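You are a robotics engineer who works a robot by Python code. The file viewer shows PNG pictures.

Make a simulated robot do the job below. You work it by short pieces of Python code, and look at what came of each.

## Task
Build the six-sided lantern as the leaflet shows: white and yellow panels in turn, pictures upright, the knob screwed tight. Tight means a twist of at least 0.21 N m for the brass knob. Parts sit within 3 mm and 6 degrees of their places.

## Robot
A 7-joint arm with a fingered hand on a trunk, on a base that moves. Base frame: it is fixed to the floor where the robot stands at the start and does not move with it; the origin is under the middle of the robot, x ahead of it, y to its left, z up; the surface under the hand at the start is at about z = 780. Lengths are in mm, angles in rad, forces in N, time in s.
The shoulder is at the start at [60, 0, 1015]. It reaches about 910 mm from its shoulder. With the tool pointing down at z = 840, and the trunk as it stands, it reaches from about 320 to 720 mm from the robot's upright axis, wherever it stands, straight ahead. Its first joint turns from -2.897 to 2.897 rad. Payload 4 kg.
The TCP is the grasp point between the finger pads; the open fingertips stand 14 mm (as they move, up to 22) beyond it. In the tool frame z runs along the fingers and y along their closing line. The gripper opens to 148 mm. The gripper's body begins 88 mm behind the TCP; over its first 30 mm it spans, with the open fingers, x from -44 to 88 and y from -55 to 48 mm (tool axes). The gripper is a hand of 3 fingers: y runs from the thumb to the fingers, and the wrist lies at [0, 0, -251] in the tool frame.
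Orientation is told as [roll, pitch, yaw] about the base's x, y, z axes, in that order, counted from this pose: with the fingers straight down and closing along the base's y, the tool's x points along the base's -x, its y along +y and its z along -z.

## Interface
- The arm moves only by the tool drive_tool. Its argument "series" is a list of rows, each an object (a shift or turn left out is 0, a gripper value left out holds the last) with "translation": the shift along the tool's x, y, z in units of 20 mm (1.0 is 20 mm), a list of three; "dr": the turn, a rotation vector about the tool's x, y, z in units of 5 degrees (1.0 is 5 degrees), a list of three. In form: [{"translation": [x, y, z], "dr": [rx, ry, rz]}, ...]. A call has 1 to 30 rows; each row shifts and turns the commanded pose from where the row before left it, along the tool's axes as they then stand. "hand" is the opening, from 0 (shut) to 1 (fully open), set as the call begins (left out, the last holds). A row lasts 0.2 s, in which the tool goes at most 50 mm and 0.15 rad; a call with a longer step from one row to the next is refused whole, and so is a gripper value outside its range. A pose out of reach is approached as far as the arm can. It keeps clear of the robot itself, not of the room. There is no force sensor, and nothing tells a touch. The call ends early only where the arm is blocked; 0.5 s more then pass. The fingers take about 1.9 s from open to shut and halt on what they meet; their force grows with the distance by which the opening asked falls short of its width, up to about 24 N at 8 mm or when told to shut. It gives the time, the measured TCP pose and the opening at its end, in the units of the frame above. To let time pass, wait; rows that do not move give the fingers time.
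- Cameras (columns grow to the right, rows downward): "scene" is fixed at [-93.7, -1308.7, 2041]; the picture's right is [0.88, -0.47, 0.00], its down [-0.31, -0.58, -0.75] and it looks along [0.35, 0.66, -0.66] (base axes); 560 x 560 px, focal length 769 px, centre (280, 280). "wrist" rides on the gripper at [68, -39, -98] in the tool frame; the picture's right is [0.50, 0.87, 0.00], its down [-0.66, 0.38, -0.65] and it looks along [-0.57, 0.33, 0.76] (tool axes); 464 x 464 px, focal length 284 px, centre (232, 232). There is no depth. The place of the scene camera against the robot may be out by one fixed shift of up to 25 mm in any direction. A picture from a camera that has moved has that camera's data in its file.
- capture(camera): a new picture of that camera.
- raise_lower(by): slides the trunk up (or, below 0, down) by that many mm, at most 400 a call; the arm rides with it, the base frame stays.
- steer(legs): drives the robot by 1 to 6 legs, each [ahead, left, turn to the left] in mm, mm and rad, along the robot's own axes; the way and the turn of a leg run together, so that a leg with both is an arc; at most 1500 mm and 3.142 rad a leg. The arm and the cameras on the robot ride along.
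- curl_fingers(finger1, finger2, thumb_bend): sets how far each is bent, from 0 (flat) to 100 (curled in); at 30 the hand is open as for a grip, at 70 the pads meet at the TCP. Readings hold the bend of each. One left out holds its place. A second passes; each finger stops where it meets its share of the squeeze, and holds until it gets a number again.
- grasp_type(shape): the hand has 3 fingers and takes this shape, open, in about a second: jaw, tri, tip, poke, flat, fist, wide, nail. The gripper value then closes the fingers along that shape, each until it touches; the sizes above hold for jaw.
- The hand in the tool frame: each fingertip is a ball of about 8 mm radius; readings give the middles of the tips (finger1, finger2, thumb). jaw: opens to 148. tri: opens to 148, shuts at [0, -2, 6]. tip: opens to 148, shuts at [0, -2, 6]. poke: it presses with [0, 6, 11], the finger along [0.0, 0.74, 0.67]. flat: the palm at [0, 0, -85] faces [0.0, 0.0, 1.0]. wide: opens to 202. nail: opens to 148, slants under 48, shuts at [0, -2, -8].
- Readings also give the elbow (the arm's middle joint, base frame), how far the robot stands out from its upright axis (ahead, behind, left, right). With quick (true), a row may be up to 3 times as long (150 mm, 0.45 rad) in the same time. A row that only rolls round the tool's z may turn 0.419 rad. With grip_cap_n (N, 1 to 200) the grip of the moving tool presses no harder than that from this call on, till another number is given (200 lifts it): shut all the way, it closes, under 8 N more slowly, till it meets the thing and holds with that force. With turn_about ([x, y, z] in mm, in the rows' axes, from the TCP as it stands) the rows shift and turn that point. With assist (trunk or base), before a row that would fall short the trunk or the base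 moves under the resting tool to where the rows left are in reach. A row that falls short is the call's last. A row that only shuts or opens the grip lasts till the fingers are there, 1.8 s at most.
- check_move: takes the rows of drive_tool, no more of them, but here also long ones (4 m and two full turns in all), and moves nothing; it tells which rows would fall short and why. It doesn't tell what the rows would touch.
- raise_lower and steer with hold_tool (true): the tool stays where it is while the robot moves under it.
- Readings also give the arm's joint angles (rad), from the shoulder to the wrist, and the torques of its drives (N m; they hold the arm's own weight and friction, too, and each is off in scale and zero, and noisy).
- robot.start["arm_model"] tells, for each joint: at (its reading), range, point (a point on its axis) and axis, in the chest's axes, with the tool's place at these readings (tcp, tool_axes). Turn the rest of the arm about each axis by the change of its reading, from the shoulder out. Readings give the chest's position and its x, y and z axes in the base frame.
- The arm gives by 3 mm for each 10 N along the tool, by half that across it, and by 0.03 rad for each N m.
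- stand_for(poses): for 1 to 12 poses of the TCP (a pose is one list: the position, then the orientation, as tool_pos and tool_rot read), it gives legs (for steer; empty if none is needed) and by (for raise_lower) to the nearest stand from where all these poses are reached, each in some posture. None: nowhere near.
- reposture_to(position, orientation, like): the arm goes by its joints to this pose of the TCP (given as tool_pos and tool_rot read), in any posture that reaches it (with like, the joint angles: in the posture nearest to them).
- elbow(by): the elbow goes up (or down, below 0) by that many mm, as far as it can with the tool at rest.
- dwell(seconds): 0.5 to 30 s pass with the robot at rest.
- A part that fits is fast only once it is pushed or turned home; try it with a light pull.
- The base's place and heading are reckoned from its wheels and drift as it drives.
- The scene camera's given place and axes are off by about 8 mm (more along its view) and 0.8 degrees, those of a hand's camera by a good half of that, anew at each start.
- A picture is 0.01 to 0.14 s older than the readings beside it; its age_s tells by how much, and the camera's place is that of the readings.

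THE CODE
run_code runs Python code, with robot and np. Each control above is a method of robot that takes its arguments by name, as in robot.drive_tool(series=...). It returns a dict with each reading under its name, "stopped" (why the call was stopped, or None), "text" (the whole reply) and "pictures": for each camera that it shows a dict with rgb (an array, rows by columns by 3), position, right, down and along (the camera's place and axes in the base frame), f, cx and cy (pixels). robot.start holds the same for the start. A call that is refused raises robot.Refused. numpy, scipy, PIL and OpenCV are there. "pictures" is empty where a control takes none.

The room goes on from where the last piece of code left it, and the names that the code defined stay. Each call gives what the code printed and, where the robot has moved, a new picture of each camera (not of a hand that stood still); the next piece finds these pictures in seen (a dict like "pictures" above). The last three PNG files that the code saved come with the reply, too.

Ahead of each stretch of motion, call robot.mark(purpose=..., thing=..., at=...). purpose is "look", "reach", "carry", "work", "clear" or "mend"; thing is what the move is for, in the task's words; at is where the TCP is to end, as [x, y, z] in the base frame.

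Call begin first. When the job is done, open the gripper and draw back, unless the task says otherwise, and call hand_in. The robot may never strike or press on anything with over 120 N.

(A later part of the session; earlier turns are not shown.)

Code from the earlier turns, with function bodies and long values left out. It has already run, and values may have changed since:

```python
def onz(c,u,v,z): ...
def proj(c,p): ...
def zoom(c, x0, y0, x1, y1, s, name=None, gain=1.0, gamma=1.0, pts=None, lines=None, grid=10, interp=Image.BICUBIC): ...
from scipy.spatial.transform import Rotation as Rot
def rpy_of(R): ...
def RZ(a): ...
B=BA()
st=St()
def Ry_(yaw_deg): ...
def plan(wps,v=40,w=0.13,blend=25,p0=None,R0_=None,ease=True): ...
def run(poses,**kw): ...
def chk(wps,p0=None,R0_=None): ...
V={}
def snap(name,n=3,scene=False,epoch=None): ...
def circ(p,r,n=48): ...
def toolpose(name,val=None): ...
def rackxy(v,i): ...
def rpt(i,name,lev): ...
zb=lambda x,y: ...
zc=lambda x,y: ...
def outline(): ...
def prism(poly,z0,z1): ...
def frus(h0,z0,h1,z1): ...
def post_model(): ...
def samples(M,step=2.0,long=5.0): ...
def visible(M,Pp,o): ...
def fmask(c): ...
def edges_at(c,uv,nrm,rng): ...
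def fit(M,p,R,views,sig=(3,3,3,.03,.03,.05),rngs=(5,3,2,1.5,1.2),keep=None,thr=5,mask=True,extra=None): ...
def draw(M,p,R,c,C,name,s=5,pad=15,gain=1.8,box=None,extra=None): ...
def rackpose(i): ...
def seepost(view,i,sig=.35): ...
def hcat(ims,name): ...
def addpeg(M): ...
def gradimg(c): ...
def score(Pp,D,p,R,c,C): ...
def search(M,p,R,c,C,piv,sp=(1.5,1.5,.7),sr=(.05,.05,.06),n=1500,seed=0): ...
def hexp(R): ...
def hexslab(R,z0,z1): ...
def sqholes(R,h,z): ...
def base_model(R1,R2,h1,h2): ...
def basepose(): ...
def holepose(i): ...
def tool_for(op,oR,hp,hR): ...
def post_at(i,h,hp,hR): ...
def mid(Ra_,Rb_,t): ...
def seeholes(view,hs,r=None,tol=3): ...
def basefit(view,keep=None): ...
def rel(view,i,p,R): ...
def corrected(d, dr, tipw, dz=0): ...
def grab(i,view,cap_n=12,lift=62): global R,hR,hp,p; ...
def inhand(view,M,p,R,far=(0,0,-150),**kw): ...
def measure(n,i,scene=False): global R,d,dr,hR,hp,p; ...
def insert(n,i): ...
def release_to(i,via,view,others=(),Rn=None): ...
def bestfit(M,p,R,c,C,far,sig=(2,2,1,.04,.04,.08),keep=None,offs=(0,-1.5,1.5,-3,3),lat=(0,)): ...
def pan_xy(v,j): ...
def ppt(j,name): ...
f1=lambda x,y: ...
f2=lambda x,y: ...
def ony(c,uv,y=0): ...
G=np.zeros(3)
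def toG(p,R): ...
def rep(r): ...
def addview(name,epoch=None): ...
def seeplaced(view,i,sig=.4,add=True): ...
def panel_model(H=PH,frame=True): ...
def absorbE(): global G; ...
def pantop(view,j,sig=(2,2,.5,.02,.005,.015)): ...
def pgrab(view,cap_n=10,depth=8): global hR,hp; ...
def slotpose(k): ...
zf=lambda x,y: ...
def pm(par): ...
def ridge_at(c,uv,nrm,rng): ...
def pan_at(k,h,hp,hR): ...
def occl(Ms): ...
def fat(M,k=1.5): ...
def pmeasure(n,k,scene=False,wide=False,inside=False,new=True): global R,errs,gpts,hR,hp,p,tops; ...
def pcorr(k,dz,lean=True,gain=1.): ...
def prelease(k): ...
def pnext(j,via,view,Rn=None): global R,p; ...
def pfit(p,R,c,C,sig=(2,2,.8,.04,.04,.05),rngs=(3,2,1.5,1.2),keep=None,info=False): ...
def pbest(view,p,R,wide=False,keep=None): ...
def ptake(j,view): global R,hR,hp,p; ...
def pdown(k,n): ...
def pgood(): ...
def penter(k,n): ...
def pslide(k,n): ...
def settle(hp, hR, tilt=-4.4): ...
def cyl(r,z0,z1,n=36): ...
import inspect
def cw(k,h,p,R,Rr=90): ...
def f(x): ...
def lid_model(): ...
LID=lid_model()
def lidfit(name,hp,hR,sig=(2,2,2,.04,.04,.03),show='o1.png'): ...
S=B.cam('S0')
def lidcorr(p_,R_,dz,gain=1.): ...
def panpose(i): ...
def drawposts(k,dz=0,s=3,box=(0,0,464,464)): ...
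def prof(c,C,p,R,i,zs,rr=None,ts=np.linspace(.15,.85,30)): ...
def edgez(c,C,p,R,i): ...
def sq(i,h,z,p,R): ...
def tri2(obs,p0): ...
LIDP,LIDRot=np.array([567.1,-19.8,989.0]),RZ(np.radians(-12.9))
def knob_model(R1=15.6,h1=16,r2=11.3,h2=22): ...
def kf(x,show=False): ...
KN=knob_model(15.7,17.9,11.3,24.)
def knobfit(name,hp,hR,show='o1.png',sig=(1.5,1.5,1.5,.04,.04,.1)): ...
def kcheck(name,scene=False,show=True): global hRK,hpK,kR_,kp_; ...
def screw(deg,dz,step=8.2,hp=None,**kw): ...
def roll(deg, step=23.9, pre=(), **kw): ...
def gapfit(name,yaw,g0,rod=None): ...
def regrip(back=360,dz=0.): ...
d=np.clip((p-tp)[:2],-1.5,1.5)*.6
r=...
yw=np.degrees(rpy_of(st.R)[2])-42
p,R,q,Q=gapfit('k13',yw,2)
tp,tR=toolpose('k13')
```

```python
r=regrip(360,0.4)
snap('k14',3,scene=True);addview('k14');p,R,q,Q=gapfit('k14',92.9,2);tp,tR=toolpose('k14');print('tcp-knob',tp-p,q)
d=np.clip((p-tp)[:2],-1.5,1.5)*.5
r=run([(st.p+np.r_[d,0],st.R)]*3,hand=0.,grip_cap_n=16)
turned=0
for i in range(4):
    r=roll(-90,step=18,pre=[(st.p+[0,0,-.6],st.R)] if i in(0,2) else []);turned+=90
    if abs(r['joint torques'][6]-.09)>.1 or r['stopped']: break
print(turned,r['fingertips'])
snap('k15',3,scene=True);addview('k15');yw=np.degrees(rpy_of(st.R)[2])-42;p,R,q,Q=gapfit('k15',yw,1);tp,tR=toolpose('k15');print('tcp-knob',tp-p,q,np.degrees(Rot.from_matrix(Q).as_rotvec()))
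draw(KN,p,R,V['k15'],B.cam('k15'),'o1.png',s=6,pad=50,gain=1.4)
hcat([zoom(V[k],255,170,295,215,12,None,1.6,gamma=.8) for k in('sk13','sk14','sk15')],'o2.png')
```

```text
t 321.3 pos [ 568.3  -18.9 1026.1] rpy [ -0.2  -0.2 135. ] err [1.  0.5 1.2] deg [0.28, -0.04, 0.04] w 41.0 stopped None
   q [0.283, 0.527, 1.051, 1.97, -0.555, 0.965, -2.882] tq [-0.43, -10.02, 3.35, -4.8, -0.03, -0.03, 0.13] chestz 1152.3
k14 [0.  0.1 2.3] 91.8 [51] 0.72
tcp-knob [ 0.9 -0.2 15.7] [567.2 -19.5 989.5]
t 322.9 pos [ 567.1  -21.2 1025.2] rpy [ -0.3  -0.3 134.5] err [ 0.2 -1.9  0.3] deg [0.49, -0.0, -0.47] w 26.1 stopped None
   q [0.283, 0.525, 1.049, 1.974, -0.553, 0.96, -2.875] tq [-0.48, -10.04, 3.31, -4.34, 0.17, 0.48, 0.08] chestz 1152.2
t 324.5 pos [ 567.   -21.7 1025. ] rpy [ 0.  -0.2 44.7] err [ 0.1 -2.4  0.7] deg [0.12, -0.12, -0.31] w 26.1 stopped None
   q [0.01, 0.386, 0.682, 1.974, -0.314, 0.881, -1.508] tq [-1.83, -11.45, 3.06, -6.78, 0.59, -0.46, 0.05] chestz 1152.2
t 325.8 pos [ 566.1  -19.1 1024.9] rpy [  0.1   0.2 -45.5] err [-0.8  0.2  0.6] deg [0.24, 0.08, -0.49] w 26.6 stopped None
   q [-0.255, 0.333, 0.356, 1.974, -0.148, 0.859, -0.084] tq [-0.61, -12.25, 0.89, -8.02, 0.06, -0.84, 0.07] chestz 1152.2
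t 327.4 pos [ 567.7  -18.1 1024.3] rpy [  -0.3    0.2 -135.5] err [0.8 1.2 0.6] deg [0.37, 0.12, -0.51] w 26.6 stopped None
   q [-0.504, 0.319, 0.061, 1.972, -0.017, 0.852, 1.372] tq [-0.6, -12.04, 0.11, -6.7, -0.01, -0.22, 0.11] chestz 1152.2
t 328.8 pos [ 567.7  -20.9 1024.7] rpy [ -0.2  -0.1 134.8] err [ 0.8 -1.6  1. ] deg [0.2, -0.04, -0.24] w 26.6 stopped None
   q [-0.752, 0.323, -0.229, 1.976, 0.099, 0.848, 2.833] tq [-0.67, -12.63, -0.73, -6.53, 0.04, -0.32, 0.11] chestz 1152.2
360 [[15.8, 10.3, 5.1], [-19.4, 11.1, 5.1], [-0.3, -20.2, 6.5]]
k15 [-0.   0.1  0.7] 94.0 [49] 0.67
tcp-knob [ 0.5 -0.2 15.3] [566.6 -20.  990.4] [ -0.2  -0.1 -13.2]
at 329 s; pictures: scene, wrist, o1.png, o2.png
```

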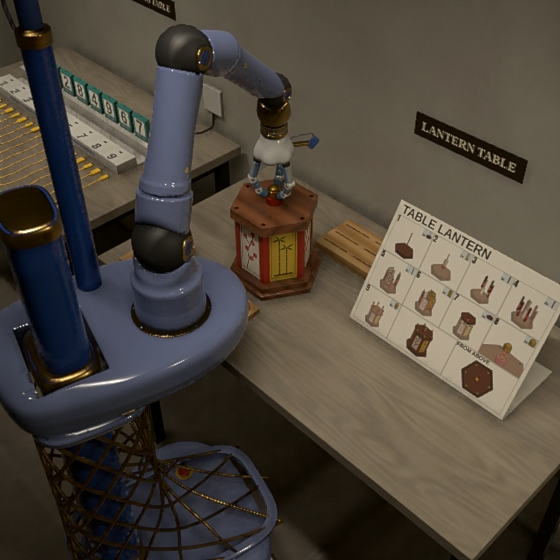

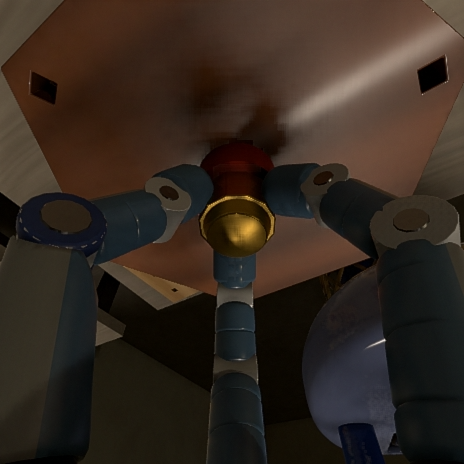

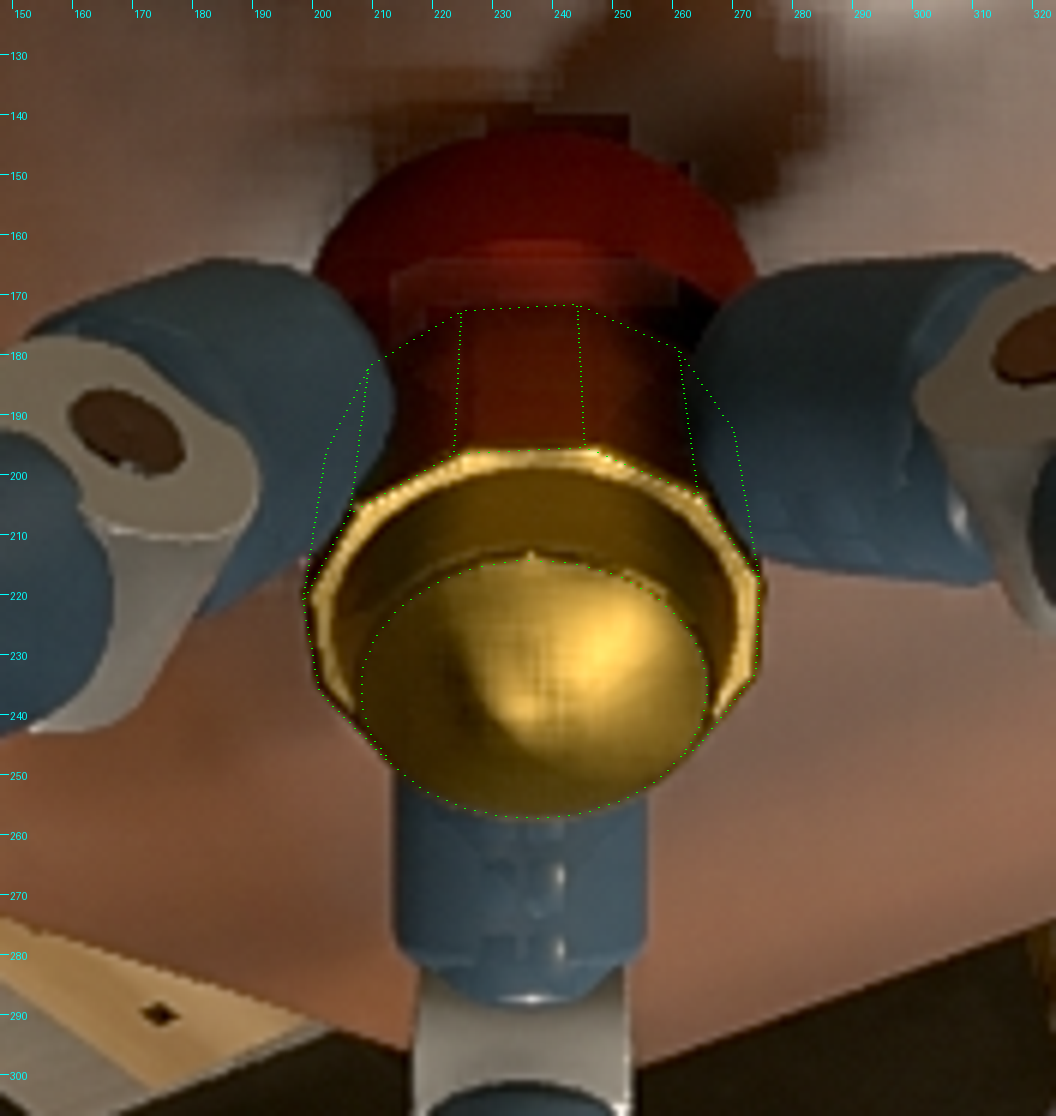

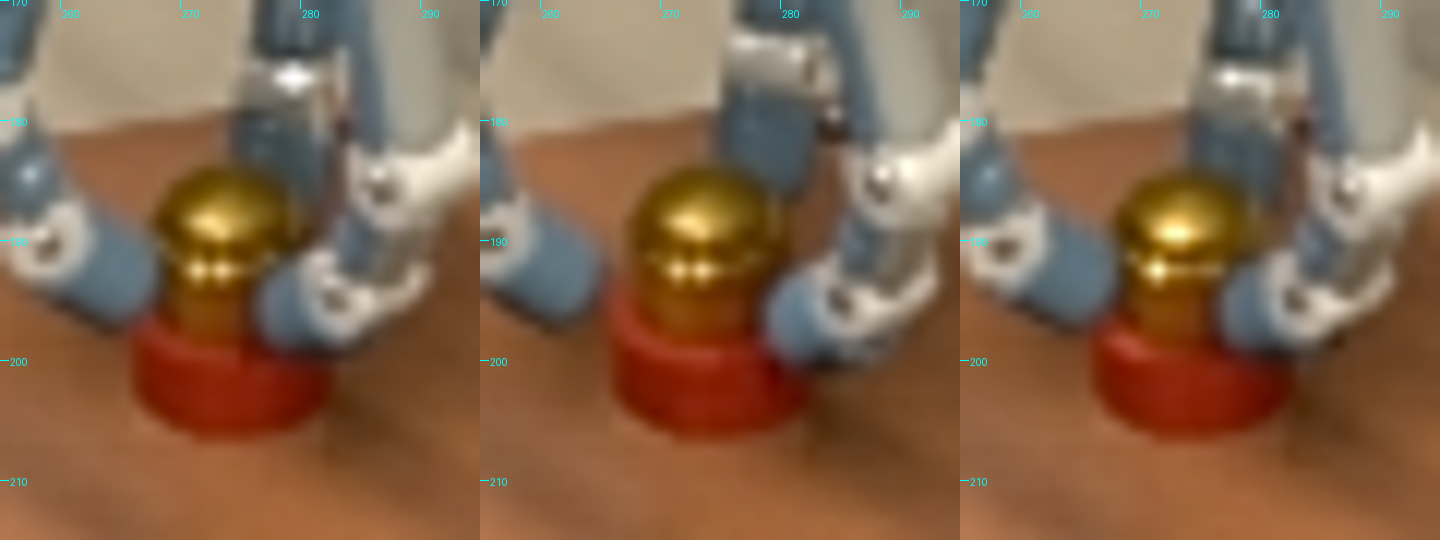

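```python
r=regrip(360,0.4)
snap('k16',3,scene=True);addview('k16');p,R,q,Q=gapfit('k16',93,1);tp,tR=toolpose('k16');print('tcp-knob',tp-p,q)
d=np.clip((p-tp)[:2],-1.5,1.5)*.5
r=run([(st.p+np.r_[d,0],st.R)]*3,hand=0.,grip_cap_n=16)
turned=0
for i in range(8):
    r=roll(-45,step=15,pre=[(st.p+[0,0,-.7],st.R)] if i in(0,4) else []);turned+=45
    if abs(r['joint torques'][6]-.09)>.09 or r['stopped']: break
print(turned,r['fingertips'])
snap('k17',3,scene=True);addview('k17');yw=np.degrees(rpy_of(st.R)[2])-42;p,R,q,Q=gapfit('k17',yw,0);tp,tR=toolpose('k17');print('tcp-knob',tp-p,q,np.degrees(Rot.from_matrix(Q).as_rotvec()))
draw(KN,p,R,V['k17'],B.cam('k17'),'o1.png',s=6,pad=50,gain=1.4)
hcat([zoom(V[k],255,170,295,215,12,None,1.6,gamma=.8) for k in('sk15','sk16','sk17')],'o2.png')
```

```text
t 333.9 pos [ 567.4  -20.4 1024.8] rpy [ -0.2  -0.3 135.4] err [ 0.5 -1.1  0.7] deg [0.36, 0.04, 0.39] w 41.1 stopped None
   q [0.291, 0.536, 1.065, 1.974, -0.567, 0.965, -2.876] tq [-0.03, -10.24, 3.38, -4.95, 0.05, 0.0, 0.07] chestz 1152.7
k16 [0.  0.1 1. ] 91.8 [52] 0.74
tcp-knob [ 0.6  0.5 16.3] [566.5 -20.2 990.1]
t 335.1 pos [ 567.8  -20.5 1024.4] rpy [ -0.3  -0.3 135. ] err [ 1.2 -1.   0.3] deg [0.45, -0.04, -0.01] w 24.7 stopped None
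   q [0.29, 0.534, 1.061, 1.974, -0.565, 0.962, -2.873] tq [-0.33, -9.97, 3.52, -4.52, 0.16, 0.27, 0.08] chestz 1152.6
t 336.3 pos [ 569.4  -19.5 1024.9] rpy [ 0.  -0.3 89.7] err [2.8 0.  1.5] deg [0.34, -0.0, -0.28] w 24.5 stopped None
   q [0.162, 0.449, 0.876, 1.974, -0.428, 0.909, -2.199] tq [-1.81, -10.89, 3.64, -6.18, 0.58, -0.38, 0.09] chestz 1152.6
t 337.3 pos [ 569.8  -19.7 1024.6] rpy [-0.1 -0.3 45.1] err [ 3.2 -0.2  1.2] deg [0.12, -0.28, 0.15] w 24.6 stopped None
   q [0.019, 0.393, 0.693, 1.974, -0.325, 0.883, -1.51] tq [-1.44, -10.58, 3.01, -5.26, 0.8, 0.26, 0.25] chestz 1152.6
90 [[19.8, 6.7, 5.0], [-18.1, 11.1, 4.2], [-0.3, -18.7, 5.9]]
k17 [-0.3 -0.1  0.7] 2.8 [48] 0.87
tcp-knob [ 1.4  0.  15.7] [567.3 -19.9 990. ] [ -0.1  -0.1 -13.1]
at 337 s; pictures: scene, wrist, o1.png, o2.png
```

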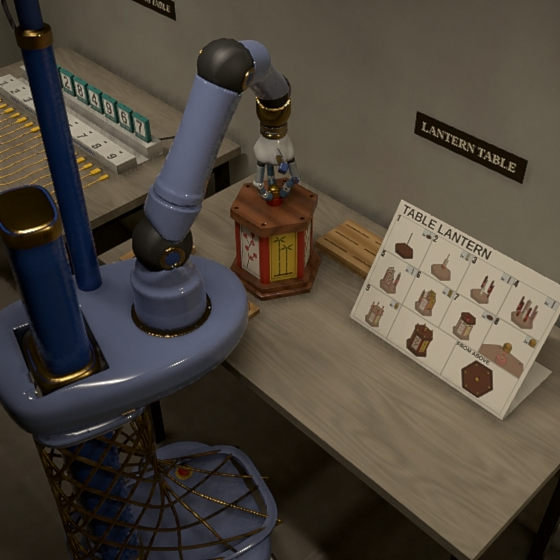

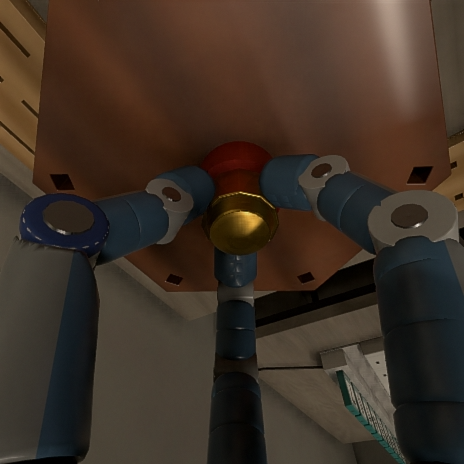

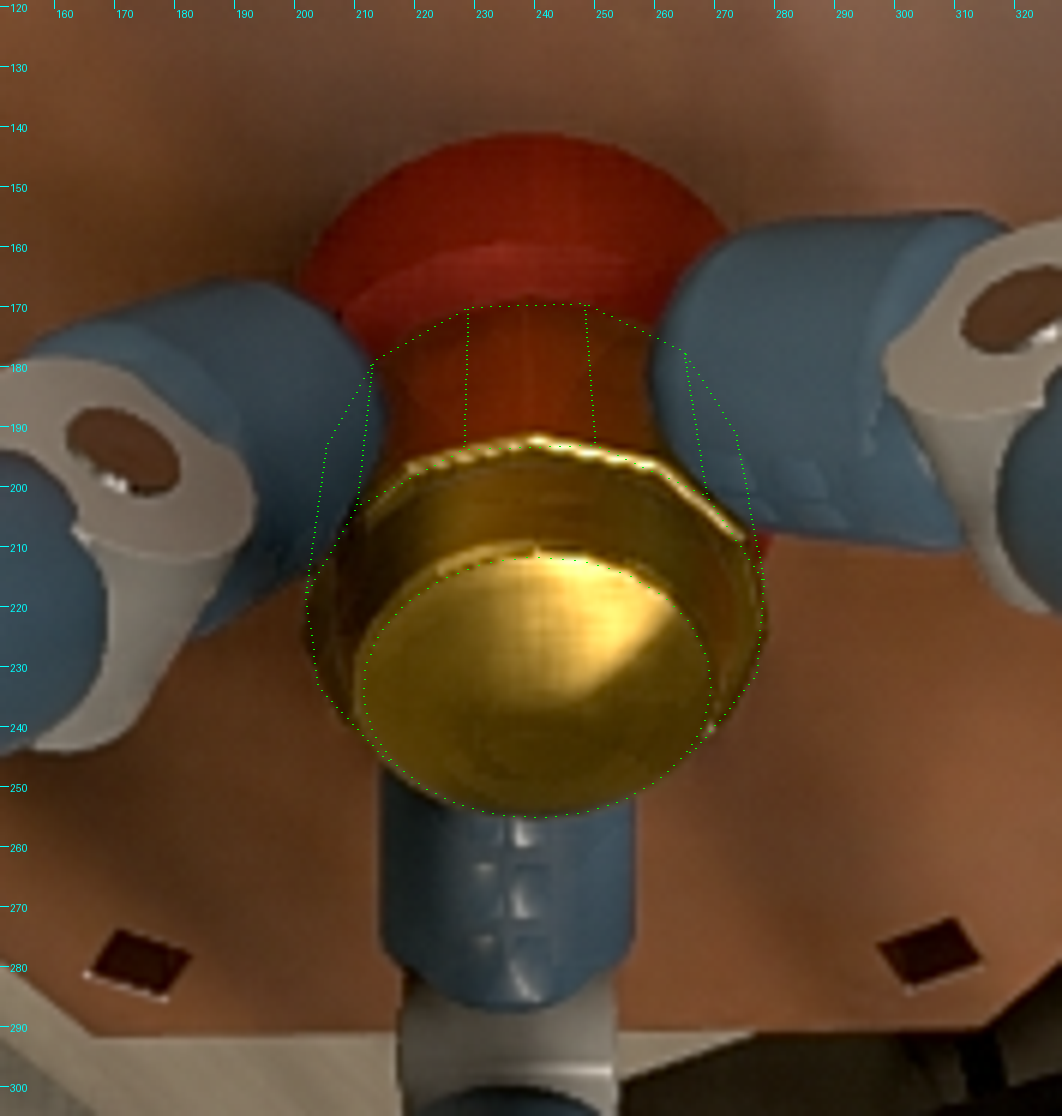

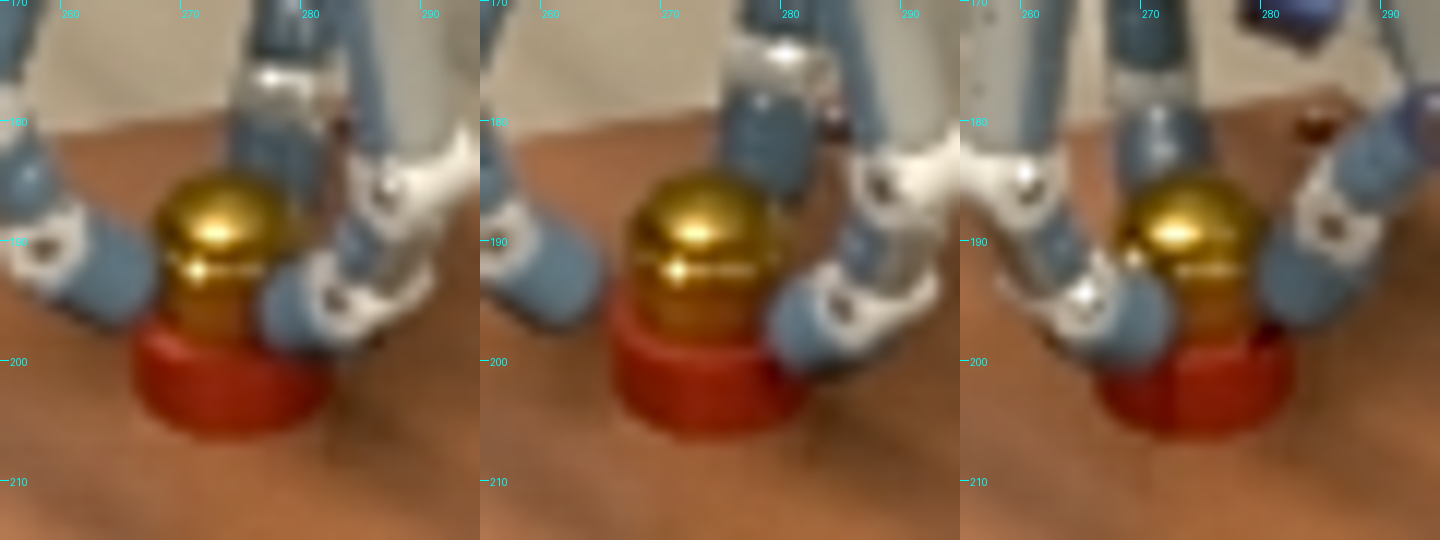

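```python
idle=np.array([l['joint torques'][6] for l in st.log[-120:-1]]);print('idle',idle.mean().round(3),idle.std().round(3))
def kyaw(name):
    c=V[name];C=B.cam(name);gradimg(c)
    q,Q,inf=fit(LID,LIDP,LIDRot,[(c,C)],sig=(2,2,2,.01,.01,.05),keep=lambda P,W:(P[:,2]>-1)&(np.hypot(P[:,0],P[:,1])>15));best=None
    for y in range(0,30,5):
        p,R,inf=fit(KN,q+[0,0,18.5],RZ(np.radians(y)),[(c,C)],sig=(.3,.3,1,.002,.002,.1),rngs=(3,2,1.5),keep=lambda P,W:P[:,2]>17)
        if best is None or inf['rms']/inf['n'][0]**.5<best[0]: best=(inf['rms']/inf['n'][0]**.5,p,R,inf)
    _,p,R,inf=best;print(name,'knob yaw mod30',np.degrees(np.arctan2(R[1,0],R[0,0])).round(1)%30,'gap',(p-q-[0,0,18]).round(1),inf['rms'],'lid',q,np.degrees(Rot.from_matrix(Q).as_rotvec()).round(2));return p,R
kyaw('k17')
r=roll(-12,step=6,pre=[(st.p,st.R)]*2,hand=0.,grip_cap_n=200)
print(r['fingertips'])
snap('k18',3);addview('k18');p,R=kyaw('k18')
draw(KN,p,R,V['k18'],B.cam('k18'),'o1.png',s=6,pad=50,gain=1.4)
```

```text
idle 0.084 0.026
k17 knob yaw mod30 16.5 gap [-0.5 -0.7  1.4] 0.74 lid [567.3 -19.9 990. ] [ -0.1  -0.1 -13.1]
t 338.6 pos [ 568.7  -21.9 1025.8] rpy [ 0.1  0.1 32.9] err [ 2.1 -2.4  2.4] deg [0.06, 0.11, -0.06] w 24.8 stopped None
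   q [-0.016, 0.384, 0.646, 1.97, -0.295, 0.881, -1.325] tq [-1.8, -10.51, 2.98, -5.5, 1.13, 0.18, 0.43] chestz 1152.6
[[19.8, 6.7, 5.0], [-16.4, 10.4, 4.9], [0.4, -19.0, 4.0]]
k18 knob yaw mod30 7.0 gap [-0.   0.1  0.9] 0.57 lid [566.1 -20.3 990.6] [ -0.2  -0.  -13.1]
at 339 s; pictures: scene, wrist, o1.png
```

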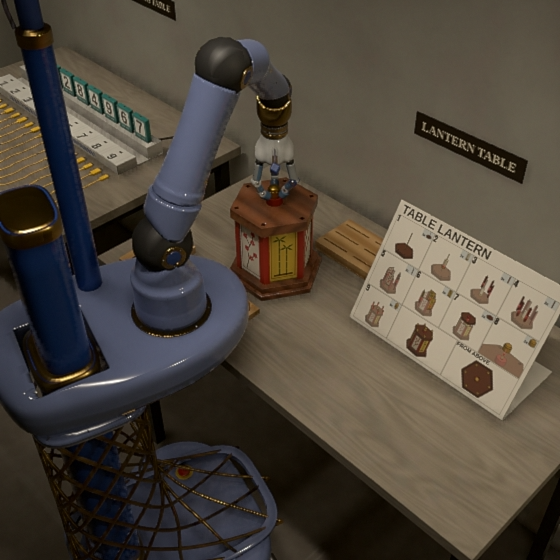

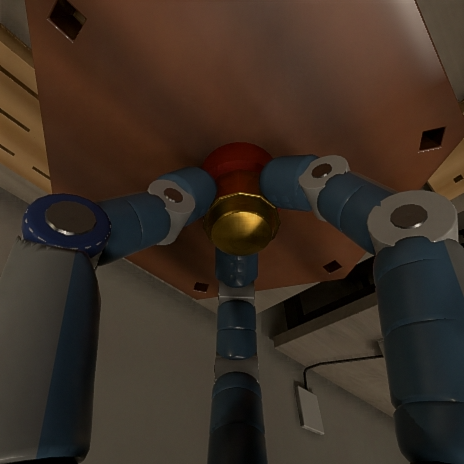

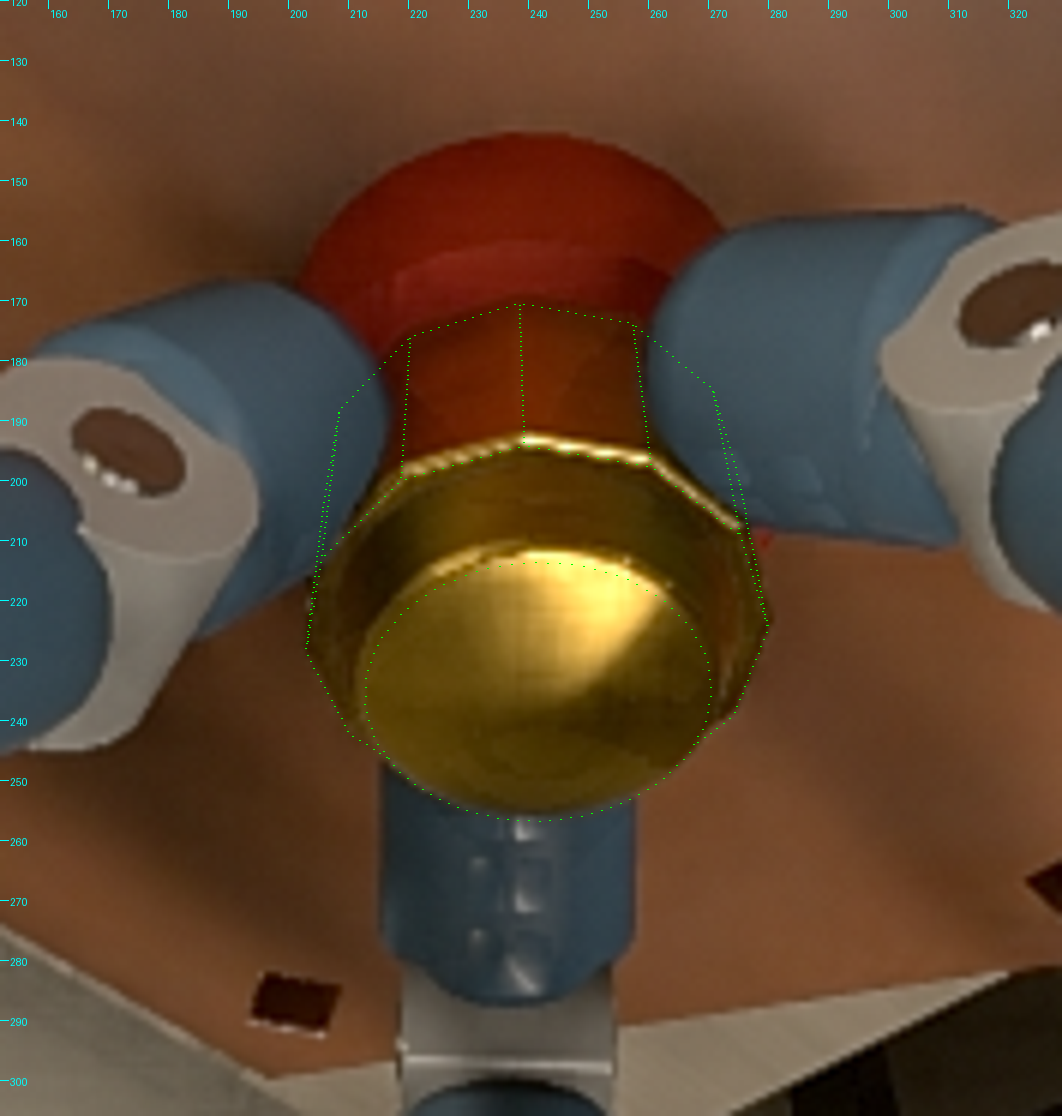

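```python
for i in range(3):
    r=robot.dwell(seconds=.5);print(r['joint torques'],r['tool_rot'],r['joint angles'][6])
```

```text
[-1.71, -10.81, 3.21, -5.25, 1.09, 0.07, 0.4] [0.002, 0.001, 0.576] -1.325
[-1.73, -10.88, 3.24, -5.44, 1.09, 0.01, 0.42] [0.002, 0.001, 0.576] -1.325
[-2.81, -11.02, 3.89, -5.42, 1.38, -0.29, 0.46] [0.002, 0.001, 0.576] -1.325
at 340 s; pictures: scene, wrist
```

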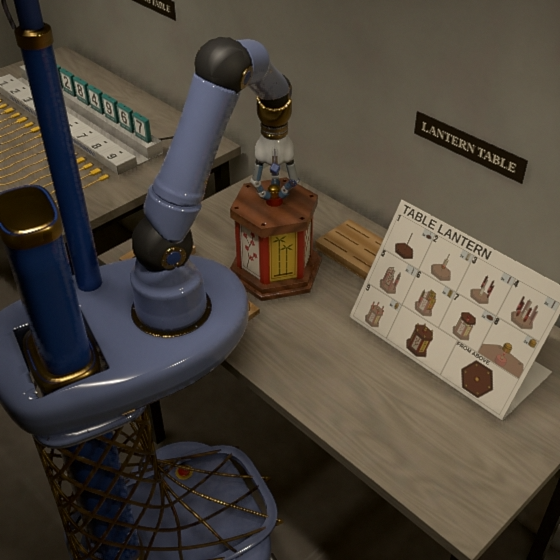

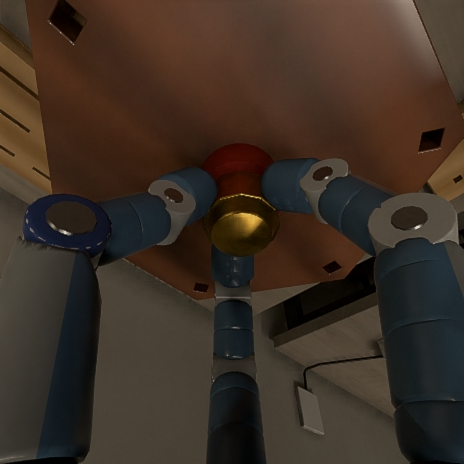

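```python
f0=np.array([385,-115,805.]);ims=[]
for k in V:
    if k in B.views and V[k]['rgb'].shape[0]==464:
        C=B.cam(k)
        if (f0-C['position'])@C['along']<50: continue
        u,v=proj(C,f0)
        if 10<u<454 and 10<v<454: print(k,round(u),round(v),C['position'].round(),round(np.linalg.norm(C['position']-f0)),end=' | ')
print(B.views.keys())
print(B.val['fb0'],B.val['fb1'],B.val['fb2'])
```

```text
b1 87 40 [ 518.   23. 1231.] 467 | W0 284 180 [ 253. -268. 1127.] 380 | b2 64 54 [ 529.   41. 1201.] 450 | b3 51 61 [ 530.   44. 1170.] 424 | p1 142 262 [ 343.  229. 1102.] 457 | p2 388 270 [ 411.  263. 1076.] 466 | p3 403 295 [ 409.  264. 1032.] 442 | p4 404 296 [ 410.  265. 1032.] 443 | p5 383 262 [ 411.  263. 1093.] 476 | r1 422 249 [ 360.  247. 1075.] 452 | r1L 414 239 [ 364.  245. 1094.] 462 | r2 117 228 [ 645.  -56. 1070.] 376 | r3 111 242 [ 644.  -58. 1045.] 358 | s1L 451 213 [ 313.  229. 1094.] 455 | t1 363 258 [ 428.  214. 1076.] 428 | t1L 357 249 [ 430.  214. 1095.] 441 | t2 296 206 [ 572. -110. 1072.] 326 | t3 299 220 [ 572. -109. 1047.] 307 | u1 394 231 [ 380.  193. 1074.] 409 | u1L 388 223 [ 381.  195. 1094.] 424 | v1 58 218 [ 211.  130. 1074.] 403 | v1L 65 207 [ 213.  130. 1095.] 417 | v2 238 230 [ 522.   60. 1068.] 344 | v3 242 238 [ 522.   64. 1044.] 328 | w1 178 172 [ 473.   63. 1140.] 390 | w2 190 132 [ 474.   63. 1277.] 512 | y2 155 44 [ 448.   10. 1221.] 439 | y3 147 48 [ 449.   14. 1200.] 420 | y4 147 48 [ 448.   12. 1199.] 419 | y5 147 49 [ 448.   10. 1192.] 412 | y6 126 57 [ 450.   12. 1133.] 357 | y7 87 71 [ 449.   11. 1049.] 282 | z2 296 229 [ 654.   70. 1216.] 525 | z3 300 232 [ 649.   69. 1200.] 510 | z4 301 236 [ 651.   69. 1191.] 503 | z5 315 303 [ 651.   70. 1050.] 406 | ab2 414 156 [ 690.  -50. 1216.] 516 | ab3 424 167 [ 686.  -48.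 1201.] 502 | ab4 428 170 [ 686.  -48. 1191.] 495 | ac2 189 185 [ 532.  102. 1212.] 483 | ac3 183 186 [ 527.  104. 1199.] 473 | ac4 182 187 [ 530.  103. 1196.] 471 | ac5 181 189 [ 528.  103. 1187.] 463 | ac6 163 255 [ 529.  105. 1045.] 356 | k3 400 134 [ 619.  -71. 1138.] 409 | k4 398 137 [ 619.  -74. 1130.] 403 | k5 399 137 [ 623.  -73. 1125.] 401 | k6 401 139 [ 622.  -73. 1121.] 398 | k7 402 140 [ 622.  -73. 1120.] 397 | k9 335 203 [ 642.  -39. 1119.] 413 | k10 336 205 [ 639.  -37. 1122.] 414 | k11 336 207 [ 638.  -40. 1118.] 409 | k12 335 207 [ 639.  -38. 1119.] 411 | k13 337 208 [ 639.  -38. 1117.] 410 | k14 338 208 [ 640.  -37. 1117.] 410 | k15 338 208 [ 639.  -38. 1116.] 409 | k16 337 208 [ 639.  -37. 1117.] 410 | dict_keys(['S0', 'W0', 'a1', 'a2', 'a3', 'a4', 'b1', 'b2', 'b3', 'b4', 'b5', 'p1', 'p2', 'p3', 'p4', 'p5', 'q1', 'q2', 'q3', 'q4', 'q5', 'q6', 'r1', 'r1L', 'r2', 'r3', 's1', 's1L', 's2', 's3', 't1', 't1L', 't2', 't3', 'u1', 'u1L', 'u2', 'u3', 'v1', 'v1L', 'v2', 'v3', 'w1', 'w2', 'x1', 'x2', 'y1', 'y1L', 'y2', 'y3', 'y4', 'y5', 'y6', 'y7', 'z1', 'z1L', 'z2', 'z3', 'z4', 'z5', 'aa1', 'aa1L', 'aa2', 'aa3', 'aa4', 'aa5', 'ab1', 'ab1L', 'ab2', 'ab3', 'ab4', 'ab5', 'ac1', 'ac1L', 'ac2', 'ac3', 'ac4', 'ac5', 'ac6', 'ad1', 'ad1L', 'ad2', 'ad3', 'ad4', 'ad5', 'ae0', 'ae1', 'ae2', 'ae3', 'ae4', 'af0', 'af1', 'af2', 'af3', 'af4', 'af5', 'af6', 'af7', 'k1', 'k2', 'k3', 'k4', 'k5', 'k6', 'k7', 'k8', 'k9', 'k10', 'k11', 'k12', 'k13', 'k14', 'k15', 'k16', 'k17', 'k18'])
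[ 339.5 -177.7  793.9] [316.5 -99.7 794. ] [ 463.8 -140.5  793.2]
at 340 s; pictures: none, as the robot has not moved
```

```python
ims=[]
for k,h in (('W0',65),('y7',87),('y6',65),('w1',65)):
    C=B.cam(k);u,v=proj(C,f0);ims.append(zoom(V[k],u-h,v-h,u+h,v+h,520//(2*h)+1,None,1.5,gamma=.8))
hcat(ims[:2],'o1.png');hcat(ims[2:],'o2.png')
zoom(V['ae2'],345,372,385,408,20,'o3.png',1.3)
```

```text
at 340 s; pictures: o1.png, o2.png, o3.png
```

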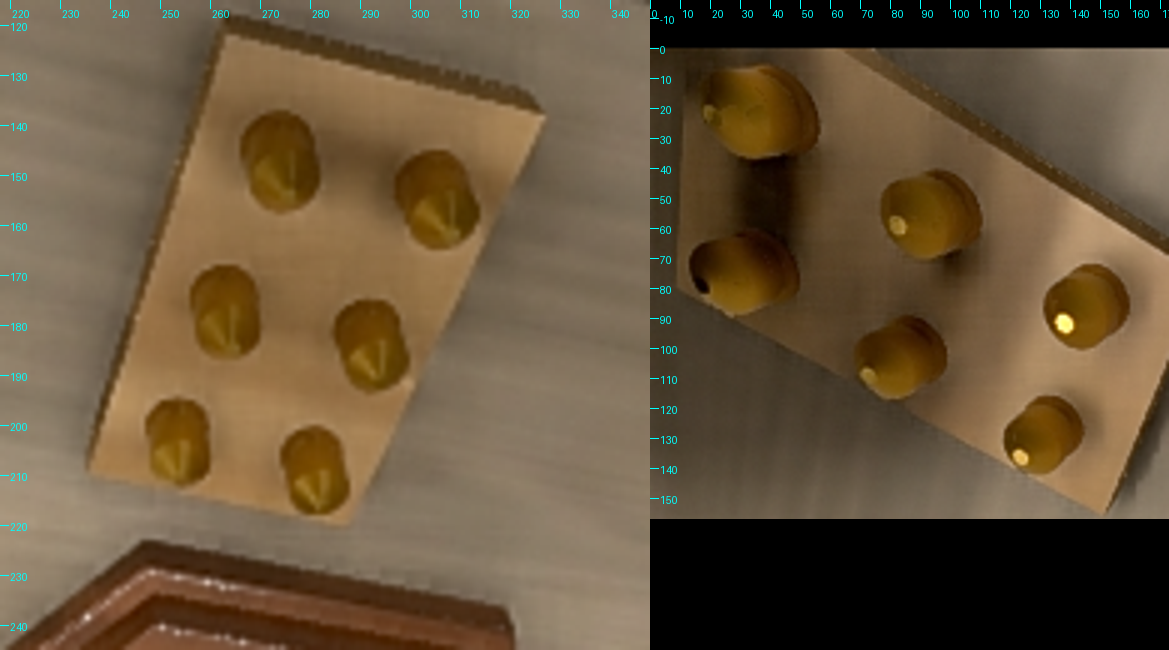

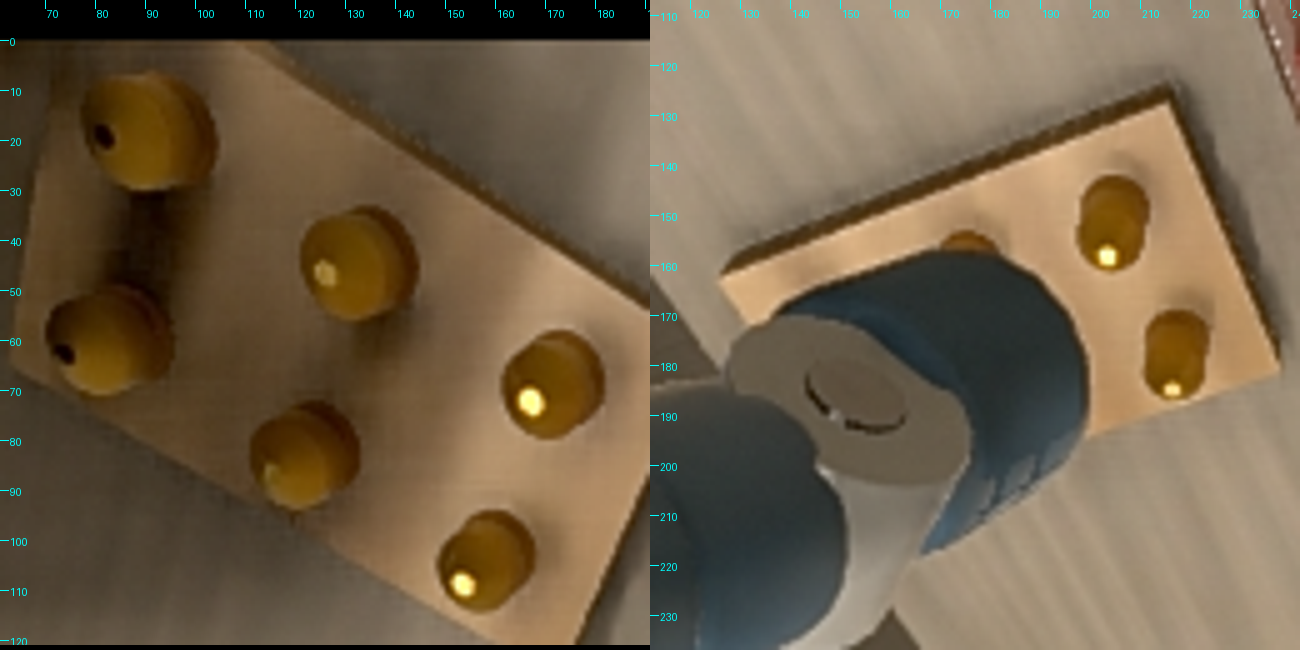

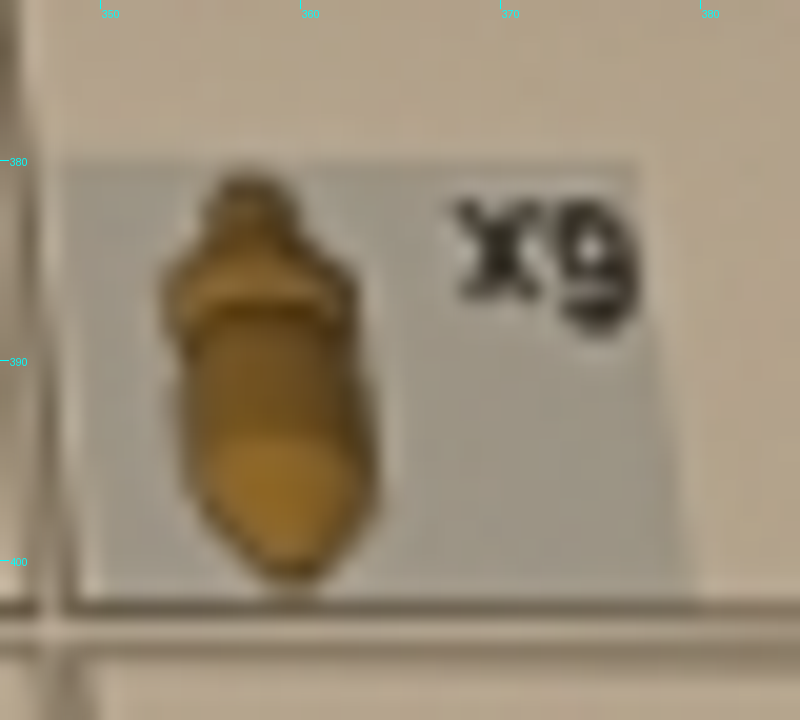

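```python
y7=[(20,22),(17,78.5),(82.5,59),(72.5,108.7),(138,91.5),(123.3,136)]
y6=[(81.5,19),(74,62.3),(125.8,46.3),(114.7,87),(167,72),(153.5,108.7)]
W0=[(275,154.5),(307,162.5),(263.5,184.5),(293,190.5),(253.5,210.5),(281.5,216.5)]
w1=[(203.5,158),(216.5,184.7)]
for k,L in (('y7',y7),('y6',y6),('W0',W0),('w1',w1)): print(k,[onz(B.cam(k),u,v,822)[:2].round(1).tolist() for u,v in L])
FP=[]
for i in range(6):
    p0=onz(B.cam('y7'),*y7[i],822);obs={'y7':y7[i],'y6':y6[i]}
    for k,L in(('W0',W0),('w1',w1)):
        d=[np.linalg.norm(onz(B.cam(k),u,v,822)-p0) for u,v in L]
        if min(d)<14: obs[k]=L[int(np.argmin(d))]
    p,res=tri2(obs,p0);FP.append(p);print(i,p,res)
FP=np.array(FP)
```

```text
y7 [[342.7, -113.4], [354.0, -151.4], [383.6, -101.6], [394.4, -140.0], [423.8, -89.8], [434.8, -128.1]]
y6 [[343.0, -113.4], [354.1, -151.4], [383.3, -101.4], [394.6, -140.7], [423.9, -89.6], [435.2, -128.1]]
W0 [[355.7, -152.3], [345.0, -114.0], [395.4, -141.1], [383.8, -104.1], [435.3, -129.9], [424.6, -91.6]]
w1 [[424.2, -89.6], [435.4, -127.9]]
0 [ 343.3 -113.2  822.8] [ 0.2  0.7 -0.   0.2  1.7 -0.5]
1 [ 354.4 -151.5  822.3] [ 0.1  0.5  0.1  0.3  1.3 -0.5]
2 [ 383.2 -102.4  820.5] [ 0.1  0.1  0.   0.6  1.2 -0.4]
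3 [ 394.5 -140.5  821.8] [ 0.   0.6  0.1 -0.2  0.7 -0.4]
4 [423.9 -90.3 820.9] [ 0.3  0.2 -0.1  0.3  0.9 -0.4 -0.1  0.1]
5 [ 435.1 -128.9  820.8] [ 0.3  0.3 -0.2  0.1  0.7 -0.4 -0.1  0.2]
at 340 s; pictures: none, as the robot has not moved
```

```python
FP=np.array([(343.2,-113.3),(354.3,-151.5),(383.5,-101.8),(394.6,-140.3),(424.0,-89.9),(435.1,-128.4)])
cs=V['sk17']
ax=np.array([164.5,-238.8])
lines=[proj(S,circ(np.r_[ax,z],r_)) for r_,z in((200,950),(240,950))]
zoom(cs,0,220,280,480,4,'o1.png',1.6,gamma=.8,lines=lines)
for q in [(247,305),(243,325),(232,345),(212,365),(180,385),(140,405),(238,282),(222,268),(200,260),(130,260),(100,266)]:
    w=onz(S,q[0],q[1],950)[:2]-ax;print(q,w.round(),np.hypot(*w).round(),np.degrees(np.arctan2(w[1],w[0])).round())
LH=np.array([LIDP+RZ(np.radians(-13.1+60*i))@[90,0,0] for i in range(6)]);print(LH)
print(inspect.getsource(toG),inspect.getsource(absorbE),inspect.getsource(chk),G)
```

```text
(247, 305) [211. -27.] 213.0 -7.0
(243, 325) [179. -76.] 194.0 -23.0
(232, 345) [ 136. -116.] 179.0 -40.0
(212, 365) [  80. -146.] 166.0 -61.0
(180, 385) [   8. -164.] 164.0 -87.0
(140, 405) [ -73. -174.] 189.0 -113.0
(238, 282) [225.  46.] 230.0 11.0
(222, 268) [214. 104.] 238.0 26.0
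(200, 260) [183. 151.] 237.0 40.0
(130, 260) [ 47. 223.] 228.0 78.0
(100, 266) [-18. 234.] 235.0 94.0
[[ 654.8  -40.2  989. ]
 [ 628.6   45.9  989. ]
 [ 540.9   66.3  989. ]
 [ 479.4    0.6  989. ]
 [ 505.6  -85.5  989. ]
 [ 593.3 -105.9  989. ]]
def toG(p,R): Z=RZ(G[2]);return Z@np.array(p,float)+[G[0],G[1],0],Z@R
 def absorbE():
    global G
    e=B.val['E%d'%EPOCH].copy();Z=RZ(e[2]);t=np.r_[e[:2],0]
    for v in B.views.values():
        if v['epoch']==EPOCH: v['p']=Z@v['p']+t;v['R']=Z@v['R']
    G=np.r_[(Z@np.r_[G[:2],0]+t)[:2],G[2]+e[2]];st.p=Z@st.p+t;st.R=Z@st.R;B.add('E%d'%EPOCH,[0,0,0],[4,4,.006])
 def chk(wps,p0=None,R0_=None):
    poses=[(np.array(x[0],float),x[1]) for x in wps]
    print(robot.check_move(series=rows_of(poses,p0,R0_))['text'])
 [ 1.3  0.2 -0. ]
at 340 s; pictures: o1.png
```

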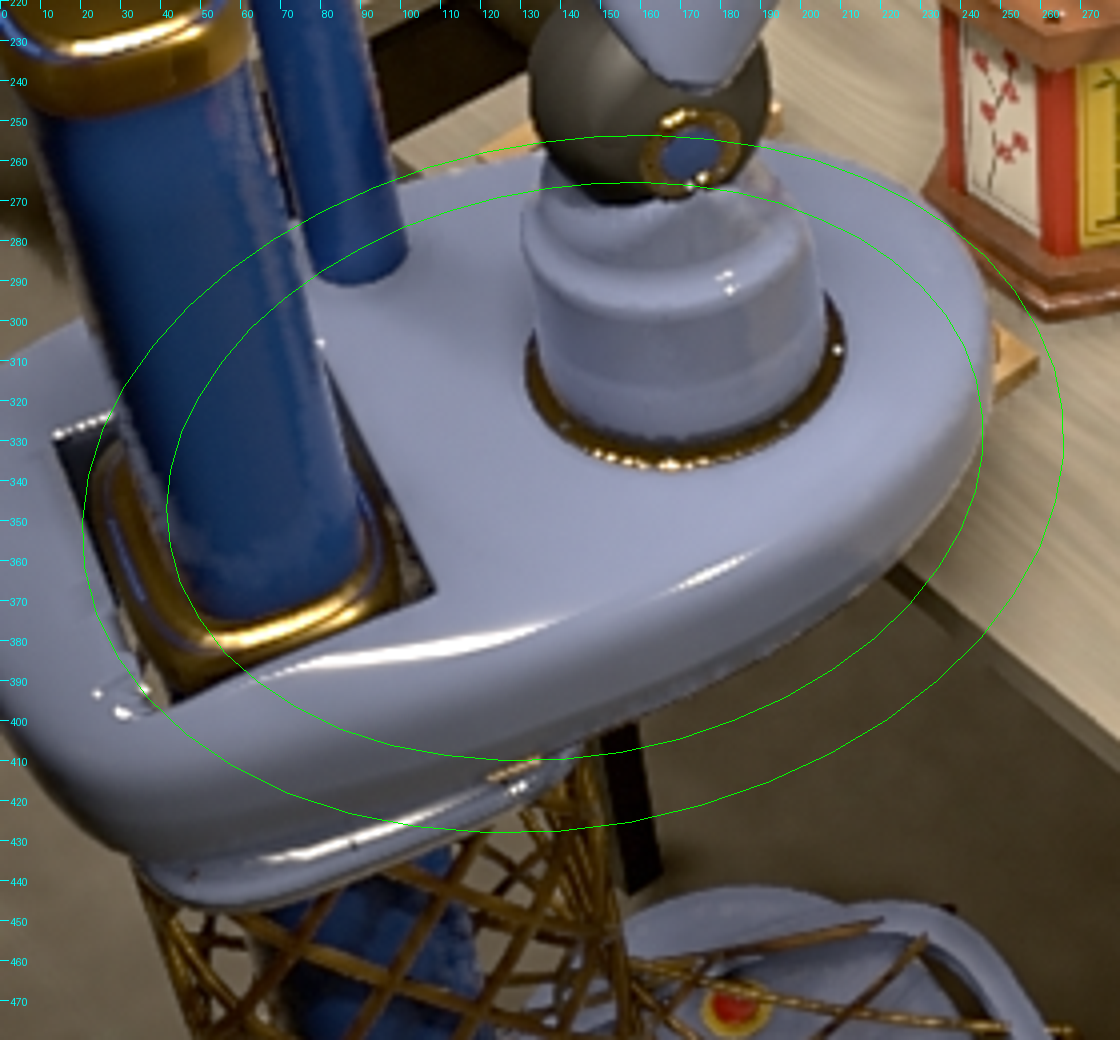

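```python
robot.mark(purpose='clear',thing='brass knob',at=[567.,-20.,1080.])
r=run([(st.p,st.R),(st.p,st.R),(st.p+[0,0,1],st.R),(st.p+[0,0,3],st.R)]+plan([(np.array([560,-24,1085.]),Ry_(31))],v=20,p0=st.p+[0,0,3],R0_=st.R),hand=.28)
snap('k19',3,scene=True);addview('k19');p,R=kyaw('k19')
draw(KN,p,R,V['k19'],B.cam('k19'),'o1.png',s=6,pad=50,gain=1.4)
print(robot.start['arm_model'])
```

```text
t 343.2 pos [ 560.7  -24.4 1087.1] rpy [-0.1 -0.3 30.9] err [ 0.7 -0.4  2.1] deg [0.13, -0.32, -0.06] w 41.9 stopped None
   q [0.042, 0.248, 0.688, 1.92, -0.183, 1.028, -1.381] tq [-0.6, -8.63, 1.1, -6.16, -0.06, 0.16, 0.1] chestz 1152.6
k19 knob yaw mod30 5.0 gap [-0.7 -0.3  1.5] 0.72 lid [566.9 -20.  989.8] [ -0.2   0.  -13.1]
{'at': [-0.08709, -0.04608, -0.79063, 1.91881, -0.03456, 1.25524, -2.26317], 'range': [[-2.86234, 2.86234], [-1.46608, 2.05949], [-2.56563, 2.56563], [0.03491, 2.56563], [-2.86234, 2.86234], [-2.00713, 2.00713], [-3.00197, 3.00197]], 'point': [[60.0, 0.0, -161.7], [60.0, 0.0, 0.2], [55.4, -0.4, 101.1], [72.4, -25.0, 337.6], [156.0, -96.0, 340.2], [316.9, -229.5, 272.0], [316.9, -229.5, 202.0]], 'axis': [[0.0, 0.0, -1.0], [-0.0869, 0.9962, 0.0], [-0.0459, -0.004, 0.9989], [0.6462, 0.7624, 0.0328], [0.7317, -0.6069, -0.3103], [0.6384, 0.7697, 0.0], [0.0, -0.0001, -1.0]], 'slides': [False, False, False, False, False, False, False], 'tcp': [316.9, -229.5, 21.3], 'tool_axes': [[-1.0, 0.0, 0.0], [0.0, 1.0, -0.0001], [0.0, -0.0001, -1.0]]}
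at 343 s; pictures: scene, wrist, o1.png
```

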